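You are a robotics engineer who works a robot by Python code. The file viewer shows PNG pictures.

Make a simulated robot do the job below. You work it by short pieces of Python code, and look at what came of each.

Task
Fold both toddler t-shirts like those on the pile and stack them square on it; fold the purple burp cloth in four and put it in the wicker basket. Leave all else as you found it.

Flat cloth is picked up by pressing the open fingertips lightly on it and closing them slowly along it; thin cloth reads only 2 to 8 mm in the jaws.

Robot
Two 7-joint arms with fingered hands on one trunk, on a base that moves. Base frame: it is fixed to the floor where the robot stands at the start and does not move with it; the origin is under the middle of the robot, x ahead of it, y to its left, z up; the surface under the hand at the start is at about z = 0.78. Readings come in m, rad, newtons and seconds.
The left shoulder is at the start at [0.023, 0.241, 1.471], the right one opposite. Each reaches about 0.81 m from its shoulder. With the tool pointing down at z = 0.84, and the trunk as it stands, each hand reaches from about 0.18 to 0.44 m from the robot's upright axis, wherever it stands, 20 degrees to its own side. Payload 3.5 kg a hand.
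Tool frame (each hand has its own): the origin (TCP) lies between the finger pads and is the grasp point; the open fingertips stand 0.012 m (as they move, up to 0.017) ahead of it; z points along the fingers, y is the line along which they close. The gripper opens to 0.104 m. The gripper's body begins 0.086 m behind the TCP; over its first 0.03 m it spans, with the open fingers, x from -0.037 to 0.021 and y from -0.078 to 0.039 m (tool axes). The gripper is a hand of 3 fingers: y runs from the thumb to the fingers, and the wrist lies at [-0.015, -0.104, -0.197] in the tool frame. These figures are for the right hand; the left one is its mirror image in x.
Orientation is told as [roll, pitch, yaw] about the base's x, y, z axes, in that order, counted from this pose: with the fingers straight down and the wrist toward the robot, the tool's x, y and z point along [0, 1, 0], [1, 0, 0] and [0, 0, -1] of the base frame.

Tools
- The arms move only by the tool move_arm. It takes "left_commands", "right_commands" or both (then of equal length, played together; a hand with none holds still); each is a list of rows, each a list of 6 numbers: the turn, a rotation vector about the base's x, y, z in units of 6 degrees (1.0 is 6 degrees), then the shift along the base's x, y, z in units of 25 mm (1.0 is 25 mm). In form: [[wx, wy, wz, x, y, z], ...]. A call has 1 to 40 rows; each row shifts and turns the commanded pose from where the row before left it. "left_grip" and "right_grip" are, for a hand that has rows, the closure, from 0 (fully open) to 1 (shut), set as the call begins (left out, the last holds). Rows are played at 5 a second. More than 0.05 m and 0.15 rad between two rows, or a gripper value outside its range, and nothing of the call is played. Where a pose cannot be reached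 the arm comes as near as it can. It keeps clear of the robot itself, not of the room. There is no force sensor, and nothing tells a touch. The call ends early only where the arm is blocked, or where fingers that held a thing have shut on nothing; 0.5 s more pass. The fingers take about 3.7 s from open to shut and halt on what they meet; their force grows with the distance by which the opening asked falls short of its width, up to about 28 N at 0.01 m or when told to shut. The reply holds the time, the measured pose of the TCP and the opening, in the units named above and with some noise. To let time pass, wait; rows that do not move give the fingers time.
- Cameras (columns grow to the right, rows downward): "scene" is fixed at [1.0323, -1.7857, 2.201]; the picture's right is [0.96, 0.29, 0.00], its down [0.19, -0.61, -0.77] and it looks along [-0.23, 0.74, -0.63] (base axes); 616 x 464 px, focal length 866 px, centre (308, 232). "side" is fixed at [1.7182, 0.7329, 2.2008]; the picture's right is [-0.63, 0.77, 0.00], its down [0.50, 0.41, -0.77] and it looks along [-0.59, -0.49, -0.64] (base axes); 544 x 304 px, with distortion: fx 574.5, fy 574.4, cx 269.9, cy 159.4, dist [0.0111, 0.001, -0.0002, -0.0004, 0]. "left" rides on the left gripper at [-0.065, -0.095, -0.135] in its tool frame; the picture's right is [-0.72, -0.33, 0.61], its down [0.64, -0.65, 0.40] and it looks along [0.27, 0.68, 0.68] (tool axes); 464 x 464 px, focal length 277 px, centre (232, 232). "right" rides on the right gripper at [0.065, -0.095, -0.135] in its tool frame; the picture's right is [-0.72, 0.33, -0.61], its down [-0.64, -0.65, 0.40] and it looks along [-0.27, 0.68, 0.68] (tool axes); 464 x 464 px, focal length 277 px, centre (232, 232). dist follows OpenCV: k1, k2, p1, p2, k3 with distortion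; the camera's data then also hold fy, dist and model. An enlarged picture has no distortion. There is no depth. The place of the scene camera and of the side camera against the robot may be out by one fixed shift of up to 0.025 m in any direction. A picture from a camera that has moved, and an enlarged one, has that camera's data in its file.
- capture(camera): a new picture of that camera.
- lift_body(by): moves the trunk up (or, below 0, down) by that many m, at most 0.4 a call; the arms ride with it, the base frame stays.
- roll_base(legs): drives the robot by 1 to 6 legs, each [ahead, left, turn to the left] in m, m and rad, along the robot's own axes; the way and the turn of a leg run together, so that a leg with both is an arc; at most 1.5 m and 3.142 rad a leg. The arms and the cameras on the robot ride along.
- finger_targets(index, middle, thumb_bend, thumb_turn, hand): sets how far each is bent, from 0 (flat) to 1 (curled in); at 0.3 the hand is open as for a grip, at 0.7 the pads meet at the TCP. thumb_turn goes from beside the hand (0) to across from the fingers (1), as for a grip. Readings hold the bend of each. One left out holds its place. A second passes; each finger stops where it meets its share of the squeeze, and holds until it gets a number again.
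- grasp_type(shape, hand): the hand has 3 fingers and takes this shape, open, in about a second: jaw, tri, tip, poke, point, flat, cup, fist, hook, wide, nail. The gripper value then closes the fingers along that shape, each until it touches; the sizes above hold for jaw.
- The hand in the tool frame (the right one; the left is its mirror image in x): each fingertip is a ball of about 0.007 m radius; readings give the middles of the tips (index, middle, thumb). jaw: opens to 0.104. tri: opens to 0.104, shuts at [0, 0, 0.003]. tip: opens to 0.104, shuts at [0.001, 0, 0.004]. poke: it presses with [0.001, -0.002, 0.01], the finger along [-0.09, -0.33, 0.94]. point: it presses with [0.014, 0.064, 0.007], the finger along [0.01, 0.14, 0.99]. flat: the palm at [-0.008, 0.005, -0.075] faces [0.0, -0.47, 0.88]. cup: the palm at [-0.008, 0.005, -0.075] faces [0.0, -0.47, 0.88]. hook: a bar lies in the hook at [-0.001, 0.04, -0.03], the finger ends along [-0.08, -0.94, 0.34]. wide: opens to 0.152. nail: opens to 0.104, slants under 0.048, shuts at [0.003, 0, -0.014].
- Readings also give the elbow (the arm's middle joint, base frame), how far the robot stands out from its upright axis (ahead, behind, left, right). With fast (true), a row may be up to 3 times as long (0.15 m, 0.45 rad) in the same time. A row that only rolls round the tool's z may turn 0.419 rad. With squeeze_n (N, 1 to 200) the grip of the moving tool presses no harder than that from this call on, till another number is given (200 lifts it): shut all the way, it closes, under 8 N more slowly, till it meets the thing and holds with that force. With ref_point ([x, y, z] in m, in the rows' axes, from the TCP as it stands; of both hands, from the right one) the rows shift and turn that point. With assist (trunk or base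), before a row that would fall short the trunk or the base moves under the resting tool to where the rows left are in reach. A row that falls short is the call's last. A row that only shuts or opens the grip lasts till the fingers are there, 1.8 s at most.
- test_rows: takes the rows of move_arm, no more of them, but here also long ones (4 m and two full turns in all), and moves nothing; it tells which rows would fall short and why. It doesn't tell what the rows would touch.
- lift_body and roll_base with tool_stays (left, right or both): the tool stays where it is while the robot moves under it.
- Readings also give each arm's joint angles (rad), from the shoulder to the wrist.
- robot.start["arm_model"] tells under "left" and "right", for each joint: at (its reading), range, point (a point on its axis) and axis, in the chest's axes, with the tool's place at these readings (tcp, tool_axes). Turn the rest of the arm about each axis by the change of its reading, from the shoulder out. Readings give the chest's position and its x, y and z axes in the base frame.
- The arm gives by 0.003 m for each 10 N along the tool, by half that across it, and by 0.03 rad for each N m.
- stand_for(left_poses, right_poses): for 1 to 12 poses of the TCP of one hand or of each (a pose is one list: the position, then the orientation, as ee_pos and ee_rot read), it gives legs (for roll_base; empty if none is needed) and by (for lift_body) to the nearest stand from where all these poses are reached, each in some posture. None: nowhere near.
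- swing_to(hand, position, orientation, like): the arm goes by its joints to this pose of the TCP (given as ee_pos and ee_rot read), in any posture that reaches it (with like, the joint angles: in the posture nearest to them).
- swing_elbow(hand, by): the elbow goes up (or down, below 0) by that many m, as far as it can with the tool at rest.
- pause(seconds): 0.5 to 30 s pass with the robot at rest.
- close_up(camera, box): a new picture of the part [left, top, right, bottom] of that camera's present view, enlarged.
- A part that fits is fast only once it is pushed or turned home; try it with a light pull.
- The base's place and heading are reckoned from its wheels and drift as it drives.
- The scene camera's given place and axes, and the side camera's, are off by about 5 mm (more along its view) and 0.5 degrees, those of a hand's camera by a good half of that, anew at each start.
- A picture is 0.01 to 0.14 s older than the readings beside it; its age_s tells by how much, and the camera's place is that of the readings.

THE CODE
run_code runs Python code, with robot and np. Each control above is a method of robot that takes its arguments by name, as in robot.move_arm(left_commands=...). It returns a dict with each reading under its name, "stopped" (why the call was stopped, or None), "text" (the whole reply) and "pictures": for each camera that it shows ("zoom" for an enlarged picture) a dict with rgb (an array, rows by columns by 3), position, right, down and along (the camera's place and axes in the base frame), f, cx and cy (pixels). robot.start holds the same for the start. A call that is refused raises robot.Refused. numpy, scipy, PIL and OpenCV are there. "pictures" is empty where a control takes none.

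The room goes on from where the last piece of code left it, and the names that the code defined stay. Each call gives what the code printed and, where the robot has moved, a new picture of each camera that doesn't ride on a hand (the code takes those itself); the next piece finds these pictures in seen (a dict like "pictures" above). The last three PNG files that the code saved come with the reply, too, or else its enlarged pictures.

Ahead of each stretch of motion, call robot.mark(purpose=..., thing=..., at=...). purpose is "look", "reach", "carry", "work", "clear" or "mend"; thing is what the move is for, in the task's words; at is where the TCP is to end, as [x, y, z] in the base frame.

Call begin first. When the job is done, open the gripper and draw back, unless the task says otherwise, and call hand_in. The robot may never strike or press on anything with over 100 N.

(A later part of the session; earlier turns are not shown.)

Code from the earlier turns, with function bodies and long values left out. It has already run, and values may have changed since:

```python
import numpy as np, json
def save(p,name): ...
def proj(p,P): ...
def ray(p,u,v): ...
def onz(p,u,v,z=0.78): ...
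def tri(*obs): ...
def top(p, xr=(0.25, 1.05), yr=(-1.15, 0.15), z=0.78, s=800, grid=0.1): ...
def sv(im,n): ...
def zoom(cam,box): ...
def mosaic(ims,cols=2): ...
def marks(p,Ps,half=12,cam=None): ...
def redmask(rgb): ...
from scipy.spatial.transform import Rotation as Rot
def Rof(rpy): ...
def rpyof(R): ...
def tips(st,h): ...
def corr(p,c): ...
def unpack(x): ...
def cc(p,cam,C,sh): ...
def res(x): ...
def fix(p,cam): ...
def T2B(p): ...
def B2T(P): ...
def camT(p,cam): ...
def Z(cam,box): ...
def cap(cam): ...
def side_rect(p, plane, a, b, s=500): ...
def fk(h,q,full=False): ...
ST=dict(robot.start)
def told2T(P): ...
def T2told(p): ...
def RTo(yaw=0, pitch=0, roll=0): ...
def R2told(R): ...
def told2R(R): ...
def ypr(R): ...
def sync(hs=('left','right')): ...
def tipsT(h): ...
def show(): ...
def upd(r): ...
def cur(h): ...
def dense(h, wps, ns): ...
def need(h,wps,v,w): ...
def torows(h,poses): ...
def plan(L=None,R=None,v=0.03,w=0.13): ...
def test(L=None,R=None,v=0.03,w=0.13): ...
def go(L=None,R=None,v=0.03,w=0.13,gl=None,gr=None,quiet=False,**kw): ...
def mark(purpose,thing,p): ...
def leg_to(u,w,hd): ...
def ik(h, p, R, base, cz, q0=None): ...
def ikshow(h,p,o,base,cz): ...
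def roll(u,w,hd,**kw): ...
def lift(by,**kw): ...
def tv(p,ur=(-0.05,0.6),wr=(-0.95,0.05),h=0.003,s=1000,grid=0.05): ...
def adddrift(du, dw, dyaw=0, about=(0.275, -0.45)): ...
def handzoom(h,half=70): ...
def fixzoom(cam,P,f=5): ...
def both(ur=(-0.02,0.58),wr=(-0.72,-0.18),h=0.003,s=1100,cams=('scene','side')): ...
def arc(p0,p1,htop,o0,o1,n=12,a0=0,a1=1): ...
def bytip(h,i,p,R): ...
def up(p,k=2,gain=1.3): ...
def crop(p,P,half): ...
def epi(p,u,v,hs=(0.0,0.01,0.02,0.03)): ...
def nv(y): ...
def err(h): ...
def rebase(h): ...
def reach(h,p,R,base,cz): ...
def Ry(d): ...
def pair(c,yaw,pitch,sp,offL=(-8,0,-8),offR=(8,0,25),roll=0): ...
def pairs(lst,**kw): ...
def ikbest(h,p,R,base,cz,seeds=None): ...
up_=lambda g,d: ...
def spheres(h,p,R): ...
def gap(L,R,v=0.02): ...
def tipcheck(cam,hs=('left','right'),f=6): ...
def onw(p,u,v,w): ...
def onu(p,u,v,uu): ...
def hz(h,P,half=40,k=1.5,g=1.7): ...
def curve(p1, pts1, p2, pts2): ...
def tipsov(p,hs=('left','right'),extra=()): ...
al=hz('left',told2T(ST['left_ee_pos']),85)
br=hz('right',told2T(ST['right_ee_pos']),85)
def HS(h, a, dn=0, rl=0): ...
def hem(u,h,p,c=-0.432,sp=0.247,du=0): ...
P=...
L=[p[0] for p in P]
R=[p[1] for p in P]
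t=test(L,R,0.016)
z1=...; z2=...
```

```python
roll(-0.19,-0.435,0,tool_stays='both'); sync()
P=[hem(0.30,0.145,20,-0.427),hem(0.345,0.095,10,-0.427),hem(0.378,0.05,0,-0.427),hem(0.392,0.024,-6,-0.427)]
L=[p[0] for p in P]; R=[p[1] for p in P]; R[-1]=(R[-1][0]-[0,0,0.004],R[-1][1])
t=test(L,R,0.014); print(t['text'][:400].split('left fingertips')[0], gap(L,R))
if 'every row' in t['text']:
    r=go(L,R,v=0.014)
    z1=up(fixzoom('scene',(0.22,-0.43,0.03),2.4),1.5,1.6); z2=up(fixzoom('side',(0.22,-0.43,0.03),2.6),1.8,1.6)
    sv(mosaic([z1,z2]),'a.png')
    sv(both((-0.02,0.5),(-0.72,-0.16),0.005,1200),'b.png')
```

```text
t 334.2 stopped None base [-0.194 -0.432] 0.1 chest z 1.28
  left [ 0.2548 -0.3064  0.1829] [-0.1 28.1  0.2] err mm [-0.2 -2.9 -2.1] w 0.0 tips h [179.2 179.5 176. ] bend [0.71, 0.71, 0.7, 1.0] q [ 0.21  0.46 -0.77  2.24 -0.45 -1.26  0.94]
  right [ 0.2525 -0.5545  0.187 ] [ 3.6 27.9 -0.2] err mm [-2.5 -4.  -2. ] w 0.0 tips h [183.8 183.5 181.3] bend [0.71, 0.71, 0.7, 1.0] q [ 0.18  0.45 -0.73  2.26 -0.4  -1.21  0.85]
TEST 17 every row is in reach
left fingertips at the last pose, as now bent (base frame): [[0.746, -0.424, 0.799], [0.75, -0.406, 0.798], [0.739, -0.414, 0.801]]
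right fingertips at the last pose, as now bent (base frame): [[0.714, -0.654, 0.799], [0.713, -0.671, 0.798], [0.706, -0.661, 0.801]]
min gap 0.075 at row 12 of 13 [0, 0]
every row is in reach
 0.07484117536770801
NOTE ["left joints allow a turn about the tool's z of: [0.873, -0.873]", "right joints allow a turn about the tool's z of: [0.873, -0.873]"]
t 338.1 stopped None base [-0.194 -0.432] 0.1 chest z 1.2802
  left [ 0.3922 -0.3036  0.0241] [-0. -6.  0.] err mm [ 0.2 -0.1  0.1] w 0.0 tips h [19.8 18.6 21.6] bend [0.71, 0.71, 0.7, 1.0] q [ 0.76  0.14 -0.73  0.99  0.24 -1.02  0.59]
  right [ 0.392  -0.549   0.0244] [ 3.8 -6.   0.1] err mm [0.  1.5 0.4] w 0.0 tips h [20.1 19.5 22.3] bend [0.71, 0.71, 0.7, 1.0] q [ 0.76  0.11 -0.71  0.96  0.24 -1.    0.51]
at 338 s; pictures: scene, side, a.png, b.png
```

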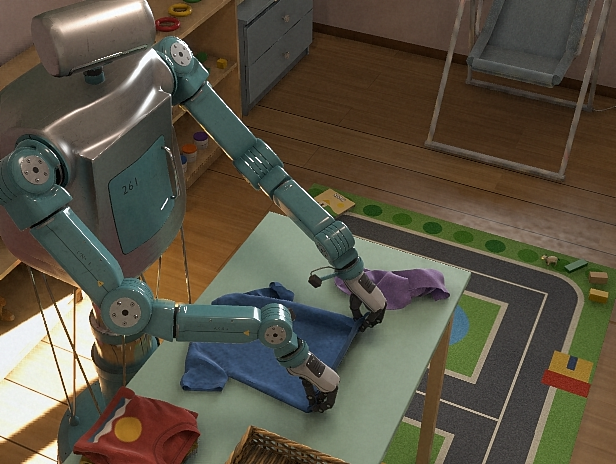

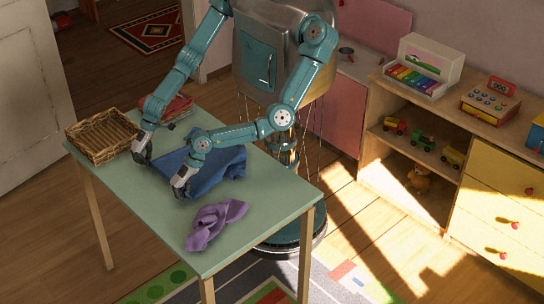

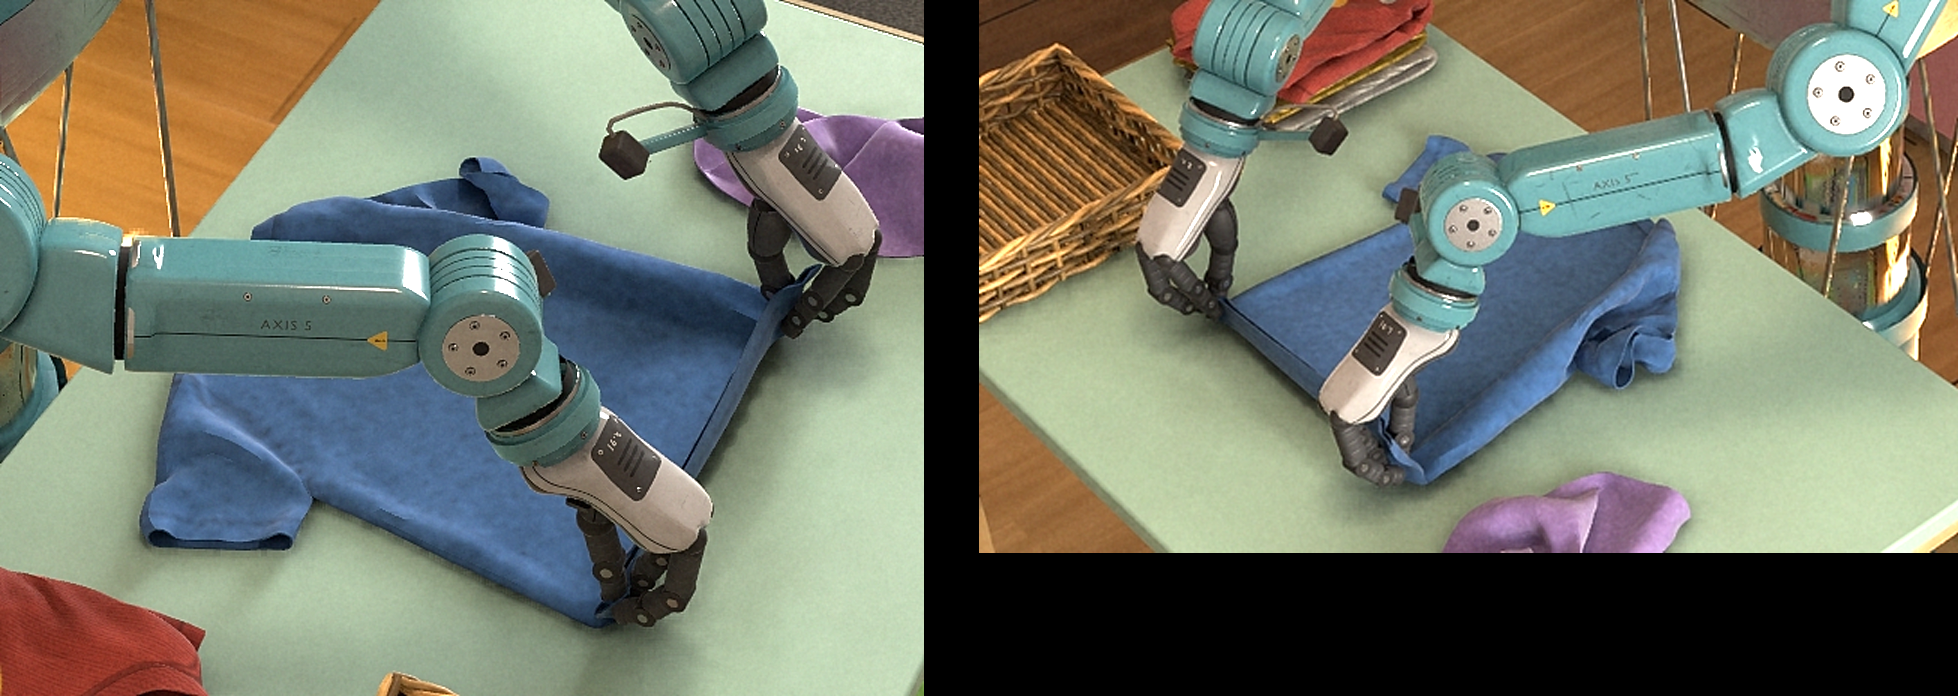

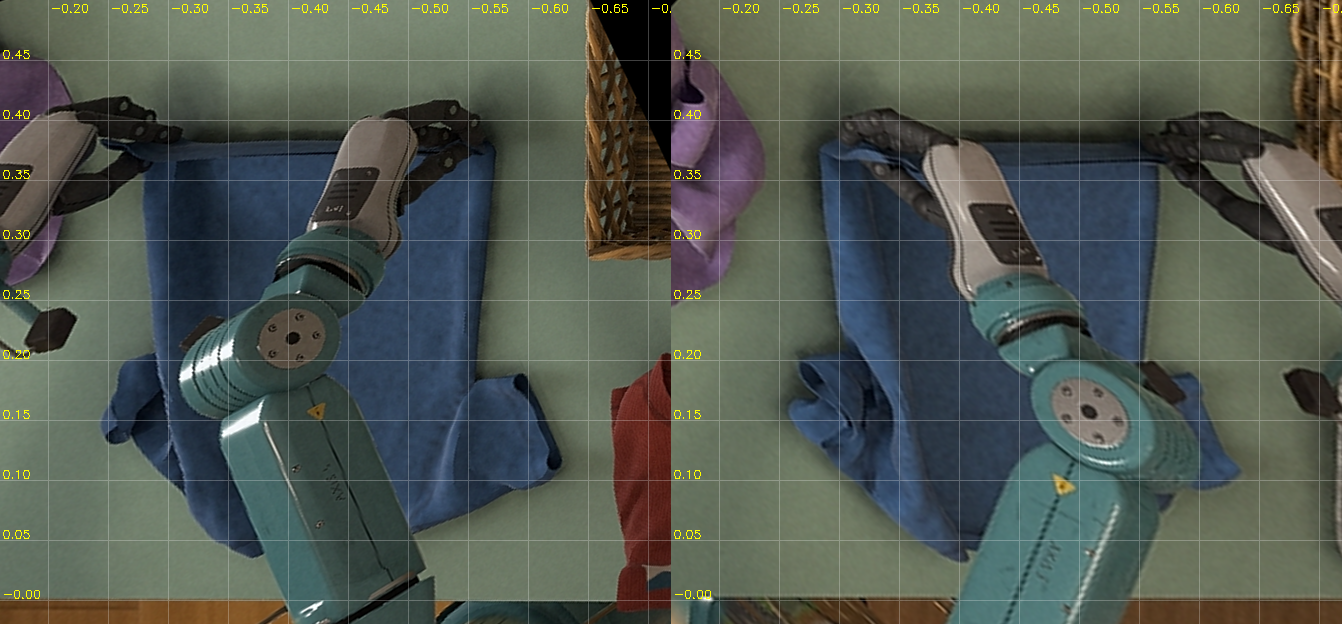

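```python
mark('clear','blue toddler t-shirt',(0.40,-0.30,0.08))
P=[hem(0.396,0.025,-6,-0.427),hem(0.401,0.026,-6,-0.427),hem(0.405,0.028,-5,-0.427),hem(0.408,0.034,-4,-0.427),hem(0.408,0.05,0,-0.427),hem(0.40,0.08,3,-0.427)]
L=[p[0] for p in P]; R=[p[1] for p in P]
r=go(L,R,v=[0.01,0.01,0.01,0.01,0.01,0.016],gl=0.70,gr=0.70,quiet=True)
mark('reach','blue toddler t-shirt',(0.12,-0.24,0.07))
L=[(np.array([0.28,-0.26,0.10]),RTo(-15,3,0)),(np.array([0.115,-0.225,0.075]),RTo(-35,3,0))]
R=[(np.array([0.28,-0.58,0.10]),RTo(18,3,0)),(np.array([0.105,-0.59,0.075]),RTo(30,3,0))]
t=test(L,R,0.03); print(t['text'][:400].split('left fingertips')[0], gap(L,R))
if 'every row' in t['text']:
    r=go(L,R,v=0.03)
z1=up(fixzoom('scene',(0.22,-0.43,0.03),2.4),1.5,1.6); z2=up(fixzoom('side',(0.22,-0.43,0.03),2.6),1.8,1.6)
sv(mosaic([z1,z2]),'a.png')
sv(both((-0.02,0.5),(-0.72,-0.16),0.005,1200),'b.png')
l=cap('left'); rr=cap('right'); l=up(l,1.5,1.7); rr=up(rr,1.5,1.7); sv(mosaic([l,rr]),'c.png')
```

```text
NOTE ["left joints allow a turn about the tool's z of: [1.396, -1.222]", "right joints allow a turn about the tool's z of: [1.222, -1.222]"]
TEST 11 every row is in reach
left fingertips at the last pose, as now bent (base frame): [[0.496, -0.32, 0.851], [0.508, -0.308, 0.851], [0.466, -0.284, 0.85]]
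right fingertips at the last pose, as now bent (base frame): [[0.443, -0.645, 0.851], [0.449, -0.661, 0.851], [0.401, -0.669, 0.85]]
min gap 0.094 at row 0 of 16 [0, 0]
every row is in reach
 0.09439078973170845
NOTE ["left joints allow a turn about the tool's z of: [4.538, -1.92]", "right joints allow a turn about the tool's z of: [1.396, -4.887]"]
t 343.6 stopped None base [-0.194 -0.432] 0.1 chest z 1.2799
  left [ 0.114  -0.2256  0.0756] [-35.2   3.1   0.2] err mm [-1.  -0.6  0.6] w 0.0323 tips h [73.3 73.  71.9] bend [0.58, 0.58, 0.57, 1.0] q [-0.04  1.07 -0.68  2.28  0.34 -0.75  0.5 ]
  right [ 0.1052 -0.59    0.0754] [29.8  3.3 -0.3] err mm [0.2 0.  0.4] w 0.0332 tips h [73.1 73.  70.5] bend [0.58, 0.58, 0.57, 1.0] q [-0.06  0.83 -0.71  2.33  0.13 -1.    0.56]
at 344 s; pictures: scene, side, a.png, b.png, c.png
```

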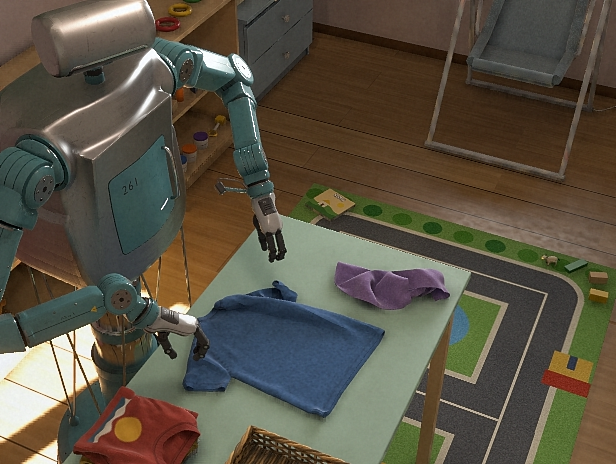

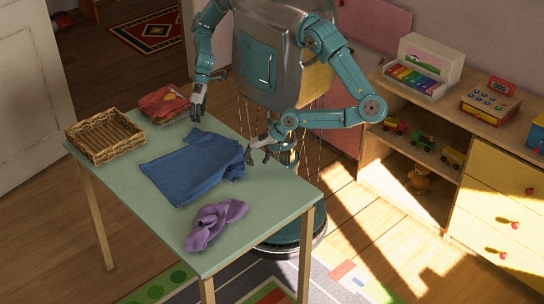

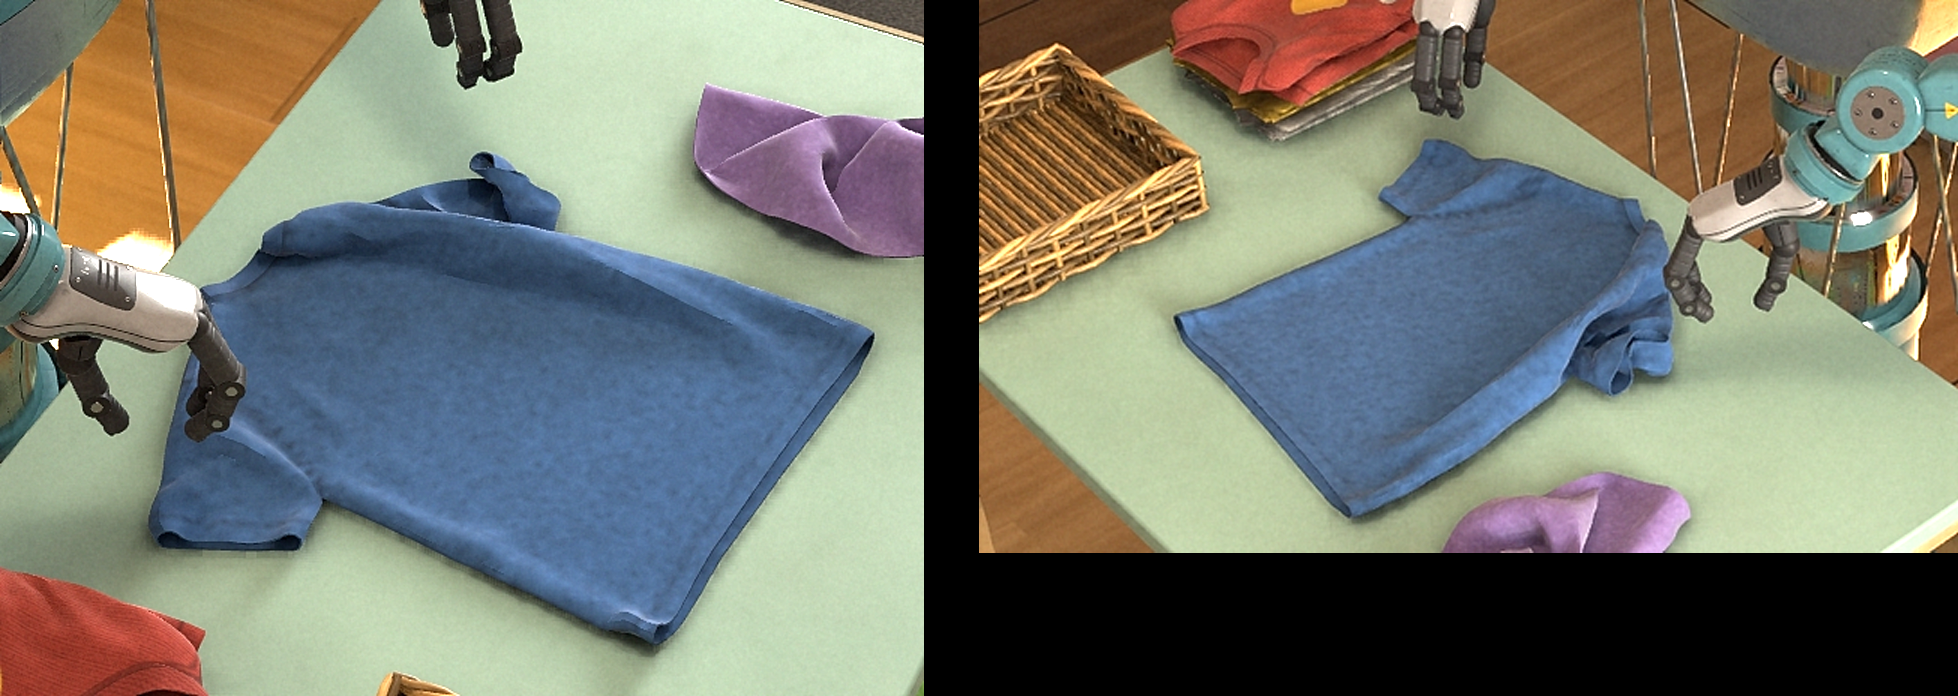

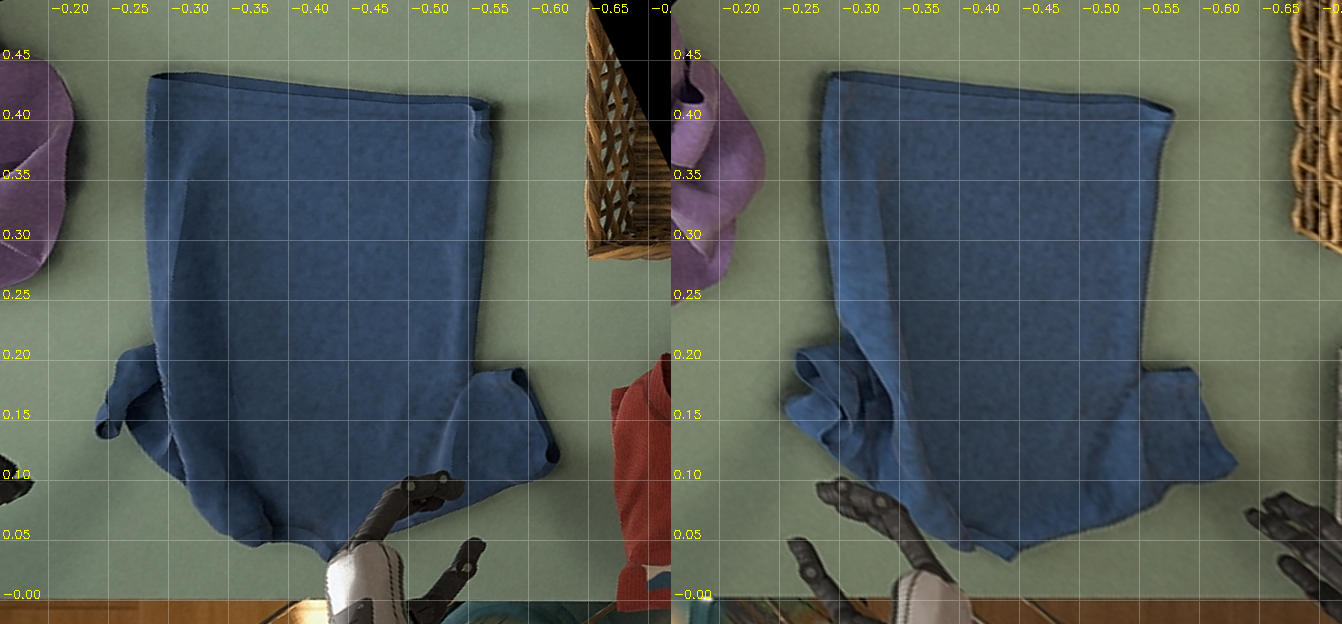

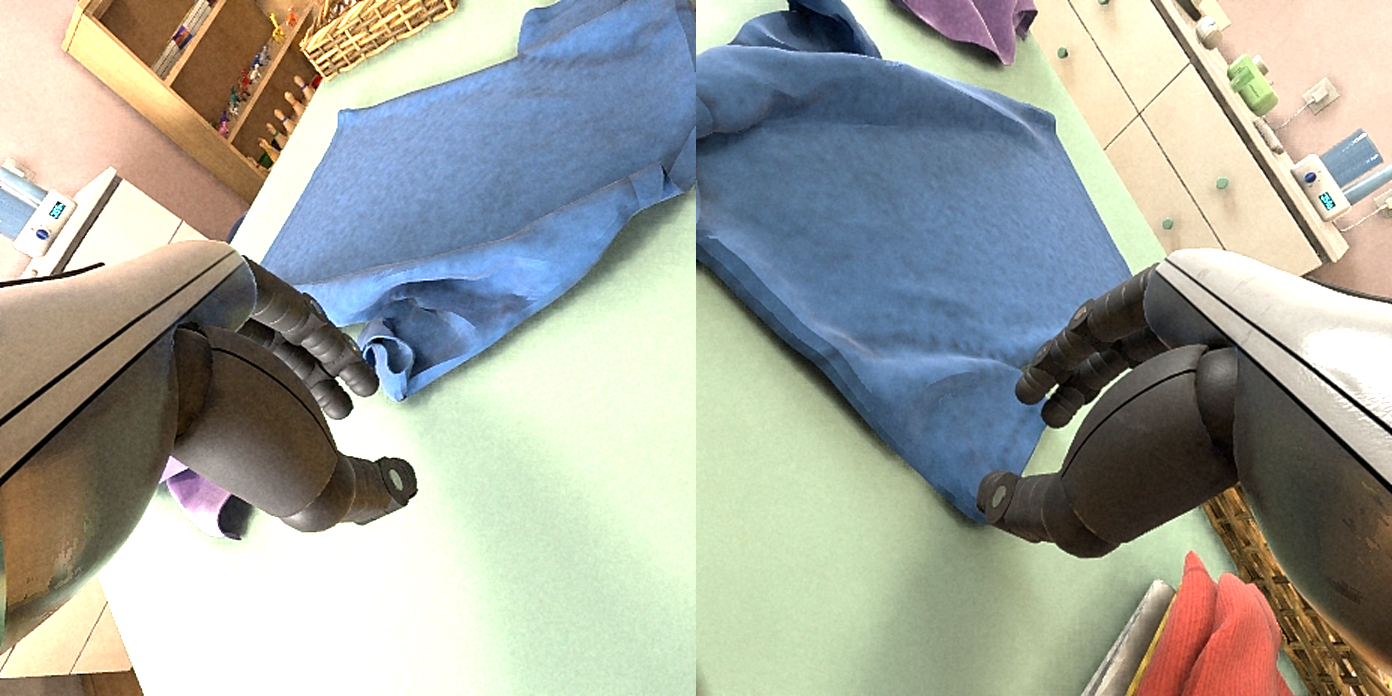

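```python
zl=up(Z('left',[225,150,385,290]),2,1.7); z1=up(fixzoom('scene',(0.14,-0.3,0.02),6),1.6,2.0); z2=up(fixzoom('side',(0.14,-0.3,0.02),6),2,1.8)
sv(zl['rgb'],'a.png'); sv(z1['rgb'],'b.png'); sv(z2['rgb'],'c.png')
```

```text
at 344 s; pictures: a.png, b.png, c.png
```

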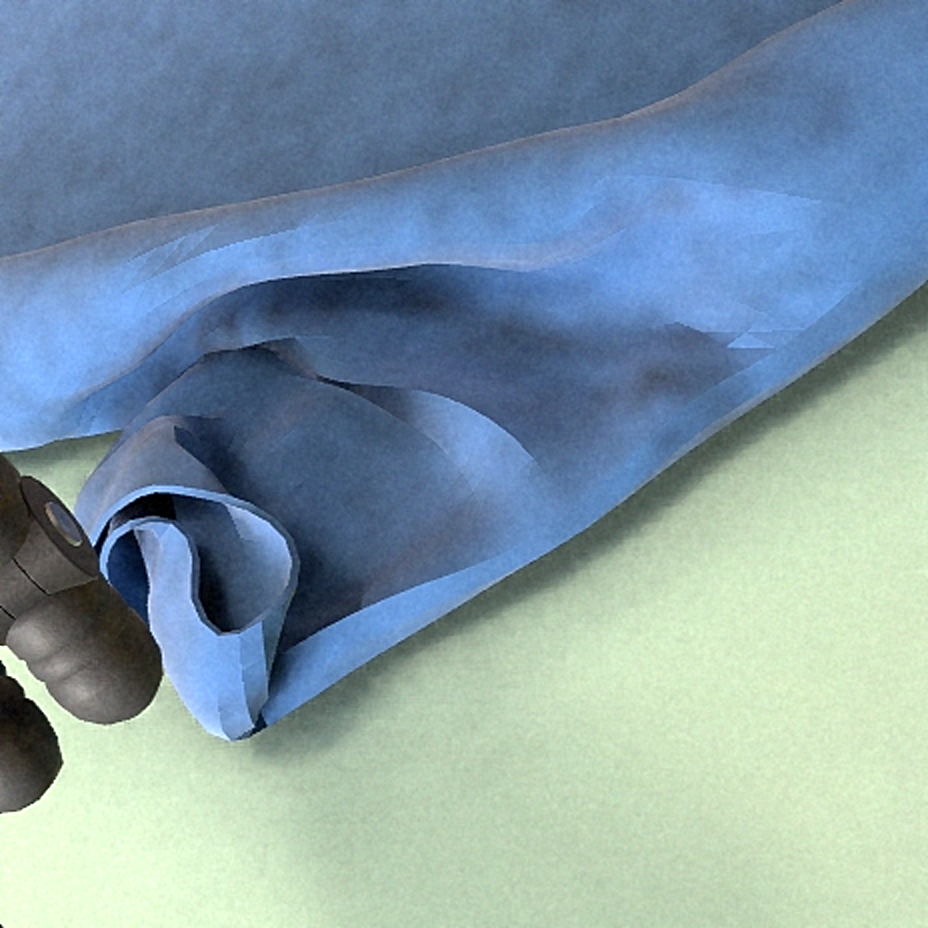

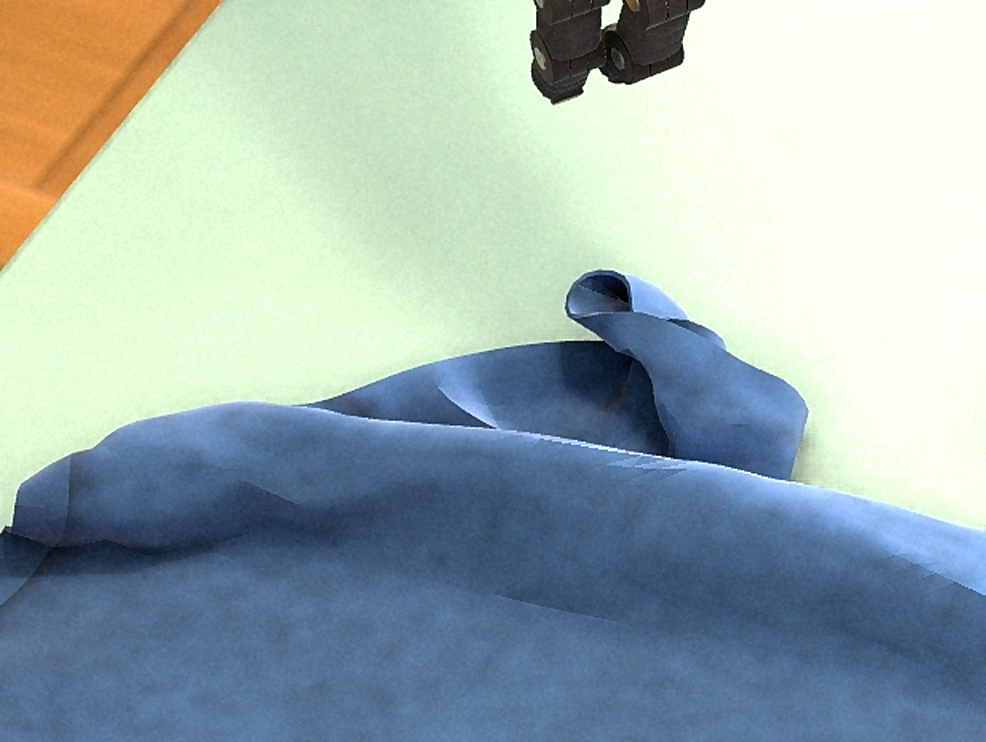

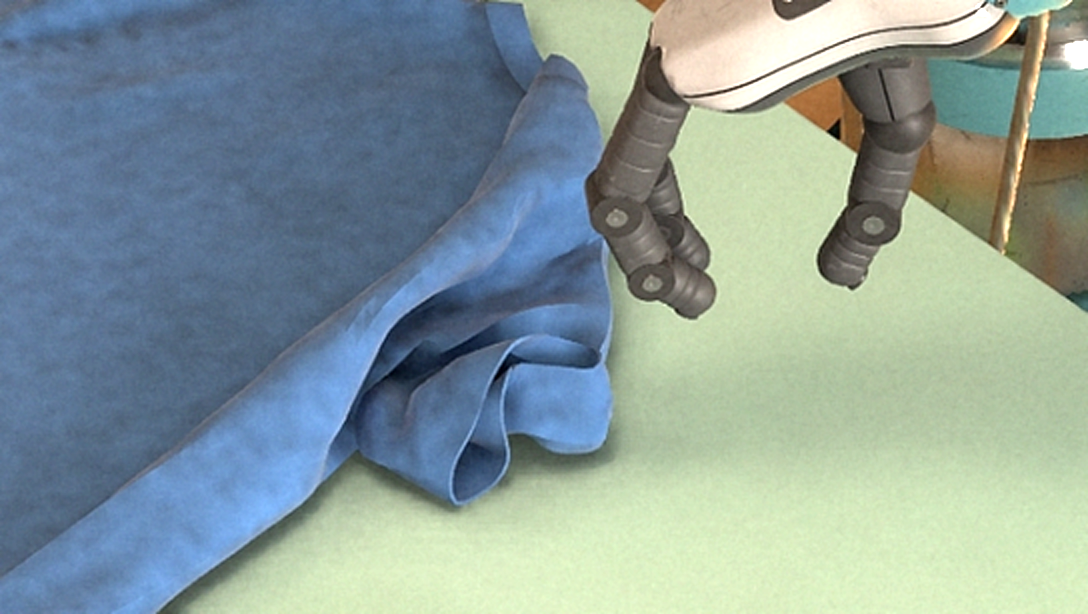

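```python
print('cuff tip',tri((zl,225,633),(z2,598,366)), tri((zl,297,570),(z1,570,315)), tri((zl,165,490),(z1,640,312)))
print('bend',tri((zl,240,738),(z2,598,450)))
print('cuff pts'); curve(z2,[(598,358),(560,338),(520,340),(490,380),(460,460),(457,503),(508,462)],zl,[(225,633),(265,618),(297,570),(270,520),(165,490),(110,510),(85,545)])
print('top seam'); curve(zl,[(270,722),(400,640),(550,545),(700,440),(850,335),(925,283)],z1,[(620,342),(560,342),(470,355),(400,375),(320,402),(250,402),(150,420),(90,450)])
print('ridge'); curve(z1,[(150,420),(250,402),(400,422),(600,450),(800,483),(980,530)],zl,[(925,0),(845,0),(740,55),(640,110),(380,177),(150,222),(0,258)])
print(epi(z2,457,503,(0.005,0.01,0.02)), epi(z1,806,410,(0.005,0.01,0.02)))
for n,a in [('hemL',(874,332)),('hemR',(660,642))]: pass
zz=up(fixzoom('scene',(0.22,-0.43,0.03),2.4),1.5,1.6)
for n,a in [('hemL',(874,334)),('hemR',(660,643)),('armpitR',(322,500)),('cuffR lo',(300,548)),('cuffR tip',(158,545)),('neckR',(203,290)),('neckL',(262,248))]: print(n,onz(zz,*a,0.005).round(4))
```

```text
cuff tip (array([ 0.15141309, -0.26346186,  0.02859338]), [np.float64(0.00017225254890605967), np.float64(0.00017225254890609873)]) (array([ 0.14791674, -0.27667656,  0.02409972]), [np.float64(0.00042022340051868035), np.float64(0.00042022340051847375)]) (array([ 0.16886859, -0.28066047,  0.03627971]), [np.float64(0.0010928208058505024), np.float64(0.0010928208058503133)])
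bend (array([ 0.16043464, -0.25348148,  0.0054504 ]), [np.float64(0.0002094383497276425), np.float64(0.00020943834972767314)])
cuff pts
(598, 358) [ 0.1474 -0.2679  0.0265] 0.0 39 240
(560, 338) [ 0.1513 -0.2814  0.0285] 0.0 114 240
(520, 340) [ 0.1673 -0.2812  0.0369] 0.0002 159 240
(490, 380) [ 0.1819 -0.2788  0.0308] 0.0 194 240
(460, 460) [ 0.1839 -0.2933 -0.0105] 0.0 106 240
(457, 503) [ 0.1885 -0.2901 -0.0237] 0.0 72 240
(508, 462) [ 0.1758 -0.2795 -0.0072] 0.0 50 240
top seam
(270, 722) [ 0.155  -0.2587  0.0043] 0.0021 0 280
(400, 640) [ 0.1372 -0.2747  0.008 ] 0.0001 51 280
(550, 545) [ 0.1185 -0.2932  0.0095] 0.0001 100 280
(700, 440) [ 0.1028 -0.3123  0.0095] 0.0001 148 280
(850, 335) [ 0.0862 -0.3278  0.0135] 0.0 197 280
(925, 283) [ 0.079  -0.3352  0.0147] 0.0001 214 280
ridge
(150, 420) [ 0.08   -0.3637  0.0359] 0.0016 0 240
(250, 402) [ 0.1    -0.3528  0.0405] 0.0001 79 240
(400, 422) [ 0.1348 -0.3412  0.038 ] 0.0002 143 240
(600, 450) [ 0.1835 -0.3302  0.0389] 0.0002 189 240
(800, 483) [ 0.2319 -0.3199  0.0387] 0.0004 239 240
(980, 530) [ 0.2667 -0.3207  0.0266] 0.0151 239 240
[[ 0.2081 -0.265   0.005 ]
 [ 0.2115 -0.2607  0.01  ]
 [ 0.2183 -0.2519  0.02  ]] [[ 0.2072 -0.2639  0.005 ]
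 [ 0.2095 -0.2687  0.01  ]
 [ 0.214  -0.2781  0.02  ]]
hemL [ 0.4371 -0.2859  0.005 ]
hemR [ 0.4141 -0.5663  0.005 ]
armpitR [ 0.1882 -0.5548  0.005 ]
cuffR lo [ 0.1943 -0.5927  0.005 ]
cuffR tip [ 0.1178 -0.6263  0.005 ]
neckR [ 0.0344 -0.433   0.005 ]
neckL [ 0.0495 -0.3835  0.005 ]
at 344 s; pictures: 739_zoom.png
```

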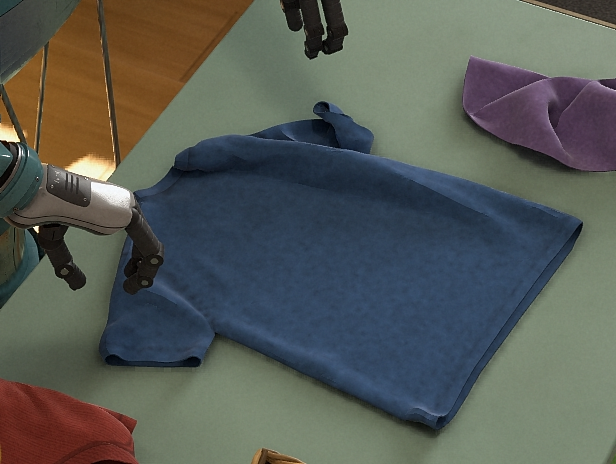

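```python
H0=np.array([0.4256,-0.426,0]); lat=np.array([0.0818,0.9966,0]); ax=np.array([-0.9966,0.0818,0])
def S(s,t,h): return H0+s*ax+t*lat+[0,0,h]
def RLn(yaw,pitch,lean):
    # lean: turn about the level closing direction so that the fingertips point away from the robot (+u)
    n=np.array(nv(yaw)); R=RTo(yaw,pitch,0); sg=1 if n[1]<0 else -1
    return Rot.from_rotvec(n*np.radians(lean)*sg).as_matrix()@R
print(RLn(-90,0,20).round(2), RLn(90,0,20).round(2))
base=(-0.194,-0.432,0.1)
for cz in (1.28,1.21,1.19):
  print(cz,[round(reach('left',p,R_,base,cz),3) for p,R_ in [(S(0.035,0.135,0.012),RLn(-88,3,18)),(S(0.035,0.058,0.03),RLn(-90,-30,22)),(S(0.035,0.058,0.03),RLn(-85,-20,25))]],
   [round(reach('right',p,R_,base,cz),3) for p,R_ in [((0.16,-0.27,0.013),RTo(85,0,0)),((0.151,-0.212,0.035),RTo(70,0,0)),((0.134,-0.418,0.03),RTo(110,40,0))]])
```

```text
[[ 0.94  0.    0.34]
 [ 0.   -1.    0.  ]
 [ 0.34  0.   -0.94]] [[-0.94  0.    0.34]
 [ 0.    1.   -0.  ]
 [-0.34  0.   -0.94]]
1.28 [np.float64(0.608), np.float64(0.592), np.float64(0.575)] [np.float64(0.537), np.float64(0.54), np.float64(0.555)]
1.21 [np.float64(0.577), np.float64(0.565), np.float64(0.546)] [np.float64(0.503), np.float64(0.509), np.float64(0.509)]
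1.19 [np.float64(0.569), np.float64(0.559), np.float64(0.54)] [np.float64(0.494), np.float64(0.502), np.float64(0.496)]
at 344 s; pictures: none, as the robot has not moved
```

```python
mark('reach','blue toddler t-shirt',(0.395,-0.293,0.012))
RL1=RLn(-80,3,22); RR1=RTo(82,0,0)
pL=S(0.04,0.1305,0.0); pR=np.array([0.161,-0.269,0.0])
L=[(np.array([0.26,-0.245,0.13]),RLn(-60,5,12)),(pL+[0,0,0.135],RL1)]
R=[(np.array([0.14,-0.46,0.135]),RTo(55,8,0)),(pR+[0,0,0.15],RR1)]
t=test(L,R,0.03); print(t['text'][:400].split('left fingertips')[0], gap(L,R))
print(reach('left',pL+[0,0,0.135],RL1,base,1.28), reach('left',pL+[0,0,0.012],RL1,base,1.195))
if 'every row' in t['text']:
    r=go(L,R,v=0.035,gl=0.70,gr=0.60)
    lift(-0.085)
    al=hz('left',pL,75); br=hz('right',pR+[0,0,0.02],85)
    sv(mosaic([al,br]),'a.png')
    sv(np.hstack([tv(al,(0.32,0.47),(-0.37,-0.22),0.004,4000,0.01),tv(br,(0.08,0.23),(-0.35,-0.20),0.01,4000,0.01)]),'b.png')
    print(tipsT('left').round(4),tipsT('right').round(4))
```

```text
TEST 13 every row is in reach
left fingertips at the last pose, as now bent (base frame): [[0.749, -0.43, 0.91], [0.765, -0.43, 0.916], [0.753, -0.383, 0.91]]
right fingertips at the last pose, as now bent (base frame): [[0.524, -0.326, 0.925], [0.541, -0.331, 0.925], [0.517, -0.373, 0.926]]
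min gap 0.060 at row 17 of 18 [0, 5]
every row is in reach
 0.06012915151090731
0.5269407087559849 0.5413134294482793
NOTE ["left joints allow a turn about the tool's z of: [1.222, -1.047]", "right joints allow a turn about the tool's z of: [0.873, -1.047]"]
t 346.4 stopped None base [-0.194 -0.432] 0.1 chest z 1.2795
  left [ 0.3961 -0.2933  0.1351] [-81.    2.9  22. ] err mm [-0.3 -0.6  0.1] w 0.0323 tips h [130.7 136.8 131.9] bend [0.58, 0.58, 0.57, 1.0] q [ 0.96  0.54 -1.    1.27  1.35 -0.85 -1.11]
  right [ 0.1604 -0.2684  0.1499] [82.1 -0.   0. ] err mm [-0.6  0.6 -0.1] w 0.0421 tips h [146.2 145.7 146. ] bend [0.54, 0.54, 0.53, 1.0] q [ 0.84 -0.05 -1.18  1.54  0.8  -1.21 -0.14]
t 348.0 stopped None base [-0.194 -0.432] 0.1 chest z 1.1953
  left [ 0.3961 -0.2932  0.0516] [-80.9   3.   22. ] err mm [0. 0. 0.] w 0.0323 tips h [47.2 53.3 48.4] bend [0.58, 0.58, 0.57, 1.0] q [ 0.86  0.51 -0.76  1.4   1.18 -0.98 -1.08]
  right [ 0.1616 -0.2688  0.0665] [82.   0.1 -0.1] err mm [0. 0. 0.] w 0.0421 tips h [62.8 62.4 62.5] bend [0.54, 0.54, 0.53, 1.0] q [ 0.82 -0.07 -1.14  1.62  0.71 -1.28 -0.13]
Traceback (most recent call last):
  File "code129", line 13, in <module>
    sv(np.hstack([tv(al,(0.32,0.47),(-0.37,-0.22),0.004,4000,0.01),tv(br,(0.08,0.23),(-0.35,-0.20),0.01,4000,0.01)]),'b.png')
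       ~~~~~~~~~^^^^^^^^^^^^^^^^^^^^^^^^^^^^^^^^^^^^^^^^^^^^^^^^^^^^^^^^^^^^^^^^^^^^^^^^^^^^^^^^^^^^^^^^^^^^^^^^^^^^
ValueError: all the input array dimensions except for the concatenation axis must match exactly, but along dimension 0, the array at index 0 has size 599 and the array at index 1 has size 600
at 348 s; pictures: scene, side, a.png
```

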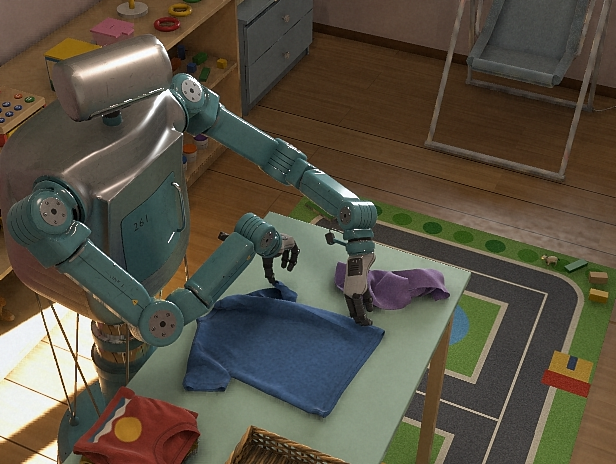

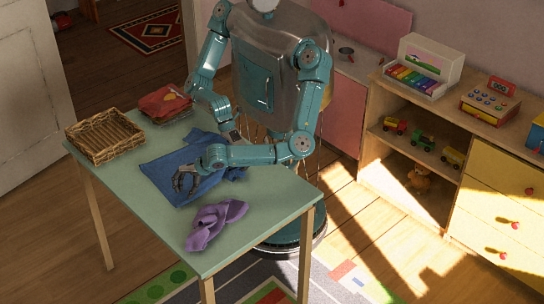

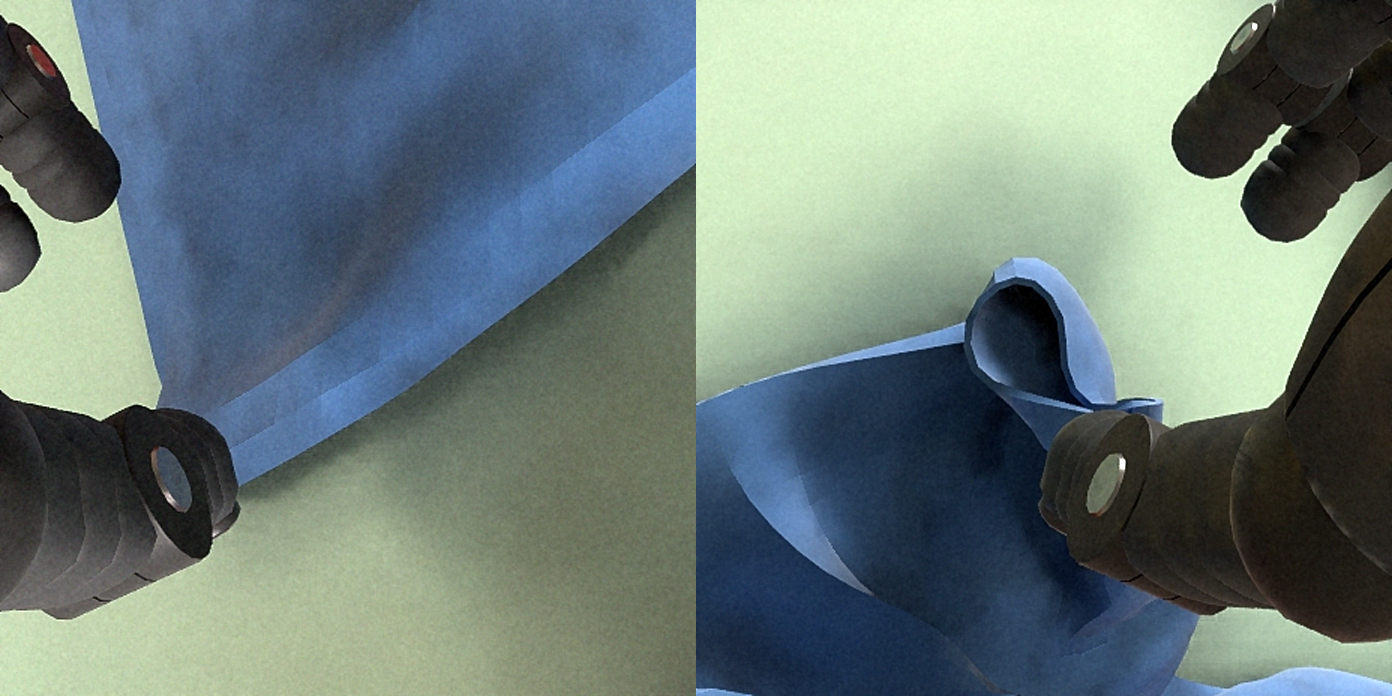

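```python
sv(mosaic([tv(al,(0.32,0.47),(-0.37,-0.22),0.005,4000,0.01),tv(br,(0.08,0.23),(-0.35,-0.20),0.028,4000,0.01)]),'b.png')
print(tipsT('left').round(4),tipsT('right').round(4))
print('bend',onz(br,325,258,0.006),'cuff outer',onz(br,320,280,0.028),'inner',onz(br,300,390,0.028))
```

```text
[[ 0.3953 -0.317   0.0472]
 [ 0.4112 -0.3143  0.0533]
 [ 0.3939 -0.2691  0.0484]] [[ 0.16   -0.2404  0.0628]
 [ 0.1758 -0.2418  0.0624]
 [ 0.1583 -0.2972  0.0625]]
bend [ 0.15544345 -0.24852929  0.006     ] cuff outer [ 0.14804309 -0.26412798  0.028     ] inner [ 0.15183593 -0.2823699   0.028     ]
at 348 s; pictures: b.png
```

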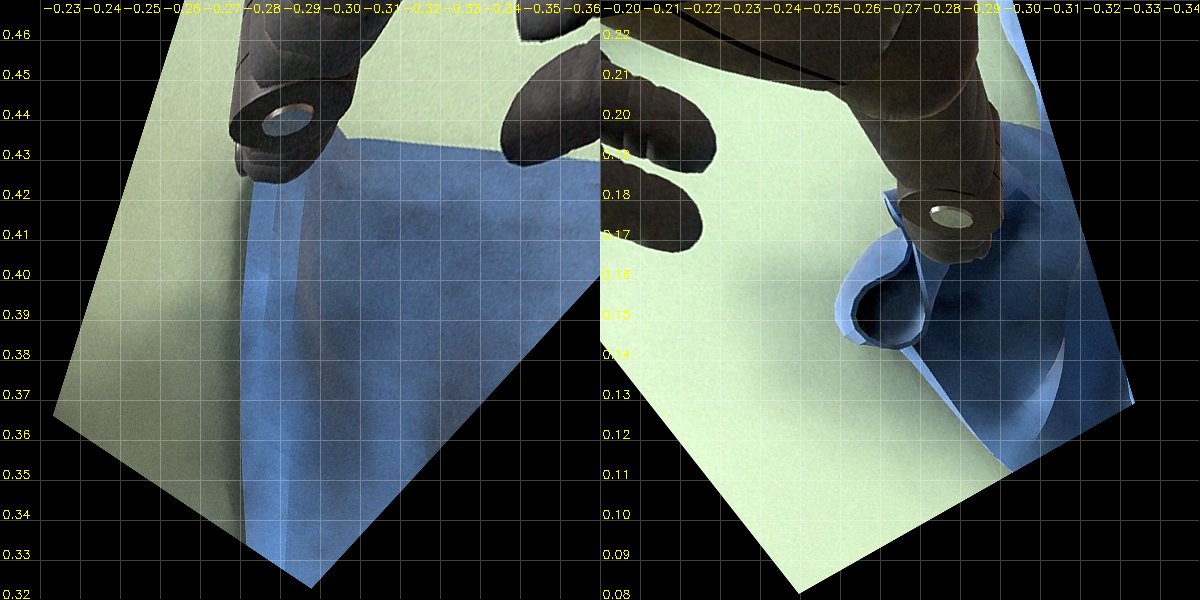

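```python
pL=np.array([0.3965,-0.2915,0.011]); pR=np.array([0.1595,-0.2675,0.0125]); RR1=RTo(84,-2,0)
r=go([(pL+[0,0,0.01],RL1),(pL,RL1)],[(pR+[0,0,0.012],RR1),(pR,RR1)],v=[0.014,0.005],gr=0.56)
al=hz('left',pL,75); br=hz('right',pR,85)
sv(mosaic([al,br]),'a.png'); print(tipsT('left').round(4),tipsT('right').round(4))
```

```text
NOTE ["left joints allow a turn about the tool's z of: [1.571, -1.047]", "right joints allow a turn about the tool's z of: [1.047, -1.047]"]
t 350.0 stopped None base [-0.194 -0.432] 0.1 chest z 1.1955
  left [ 0.3965 -0.2922  0.0149] [-81.3   2.7  22.1] err mm [ 0.  -0.7  3.9] w 0.0312 tips h [ 9.6 16.5 11.8] bend [0.59, 0.58, 0.58, 1.0] q [ 0.83  0.48 -0.78  1.3   1.2  -0.92 -1.18]
  right [ 0.1592 -0.2668  0.0138] [83.7 -1.7 -0.1] err mm [-0.3  0.7  1.3] w 0.0451 tips h [ 8.6  9.4 11.3] bend [0.53, 0.53, 0.52, 1.0] q [ 0.94 -0.03 -1.39  1.47  0.83 -1.04 -0.08]
[[ 0.3964 -0.3147  0.0096]
 [ 0.4116 -0.3134  0.0165]
 [ 0.3945 -0.2681  0.0118]] [[ 0.1563 -0.2375  0.0086]
 [ 0.1728 -0.239   0.0094]
 [ 0.1558 -0.298   0.0113]]
at 350 s; pictures: scene, side, a.png
```

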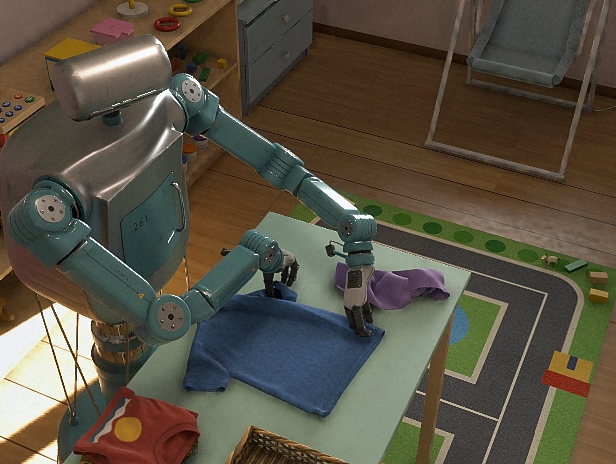

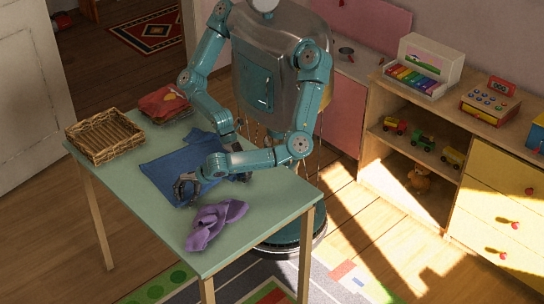

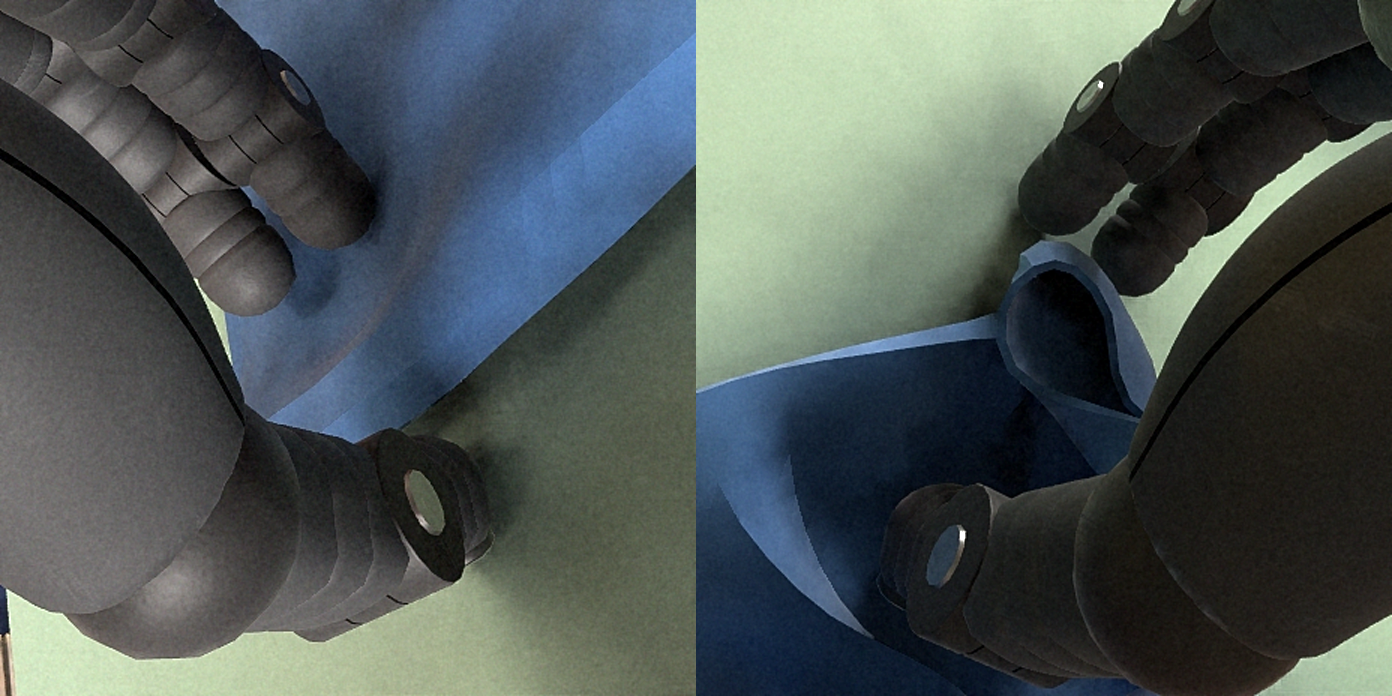

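```python
RL1=RLn(-81,7,22); pL=np.array([0.3965,-0.292,0.0115]); pR=np.array([0.1595,-0.2675,0.0165])
r=go([(pL,RL1)],[(pR,RR1)],v=0.005,quiet=True); print(tipsT('left').round(4))
pL2=pL+0.013*np.array(nv(-81))+[0,0,-0.0005]; pR2=pR+[0,-0.002,0]
L=[(pL+(pL2-pL)*k,RL1) for k in (0.2,0.4,0.6,0.8,1,1,1,1,1,1)]
R=[(pR+(pR2-pR)*k,RR1) for k in (0.2,0.4,0.6,0.8,1,1,1,1,1,1)]
r=go(L,R,v=0.01,gl=1,gr=1)
al0=hz('left',pL2,75); br0=hz('right',pR2,85)
mark('work','blue toddler t-shirt',S(0.291,-0.016,0.03))
r=go([(pL2+[0,0.002,0.016],RL1)],[(pR2+[-0.003,0.022,0.014],RTo(78,0,0))],v=0.008)
al=hz('left',told2T(ST['left_ee_pos']),85); br=hz('right',told2T(ST['right_ee_pos']),85)
sv(mosaic([al0,br0,al,br]),'a.png')
z1=up(fixzoom('scene',(0.22,-0.36,0.03),3),1.5,1.6); sv(z1['rgb'],'b.png')
```

```text
NOTE ["left joints allow a turn about the tool's z of: [2.094, -1.047]", "right joints allow a turn about the tool's z of: [1.047, -1.047]"]
[[ 0.3945 -0.3156  0.0109]
 [ 0.4108 -0.3134  0.0187]
 [ 0.3958 -0.2683  0.0105]]
NOTE ["left joints allow a turn about the tool's z of: [1.571, -1.047]", "right joints allow a turn about the tool's z of: [1.047, -1.047]"]
t 353.1 stopped None base [-0.194 -0.432] 0.1 chest z 1.1954
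  left [ 0.4    -0.306   0.0156] [-83.6   6.8  22.6] err mm [ 1.4 -1.1  4.6] w 0.0 tips h [ 9.2 16.8 12.1] bend [0.7, 0.72, 0.69, 1.0] q [ 0.82  0.45 -0.75  1.25  1.29 -0.89 -1.31]
  right [ 0.1583 -0.2692  0.0158] [83.7 -2.  -0. ] err mm [-1.2  0.3 -0.7] w 0.0 tips h [11.4 10.9 12.5] bend [0.7, 0.7, 0.7, 1.0] q [ 0.95 -0.02 -1.38  1.49  0.83 -1.06 -0.07]
NOTE ["left joints allow a turn about the tool's z of: [2.094, -0.873]", "right joints allow a turn about the tool's z of: [1.047, -1.047]"]
t 354.5 stopped None base [-0.194 -0.432] 0.1 chest z 1.1954
  left [ 0.3989 -0.3025  0.0256] [-83.7   6.3  22.3] err mm [ 0.3  0.4 -1.4] w 0.0 tips h [22.2 26.9 22.4] bend [0.7, 0.72, 0.69, 1.0] q [ 0.83  0.47 -0.75  1.29  1.29 -0.92 -1.27]
  right [ 0.1555 -0.2473  0.0295] [78.   0.1  0.1] err mm [-1.   0.2 -1. ] w 0.0 tips h [26.2 24.2 25. ] bend [0.7, 0.7, 0.7, 1.0] q [ 1.02 -0.05 -1.48  1.51  0.78 -1.    0.17]
at 355 s; pictures: scene, side, a.png, b.png
```

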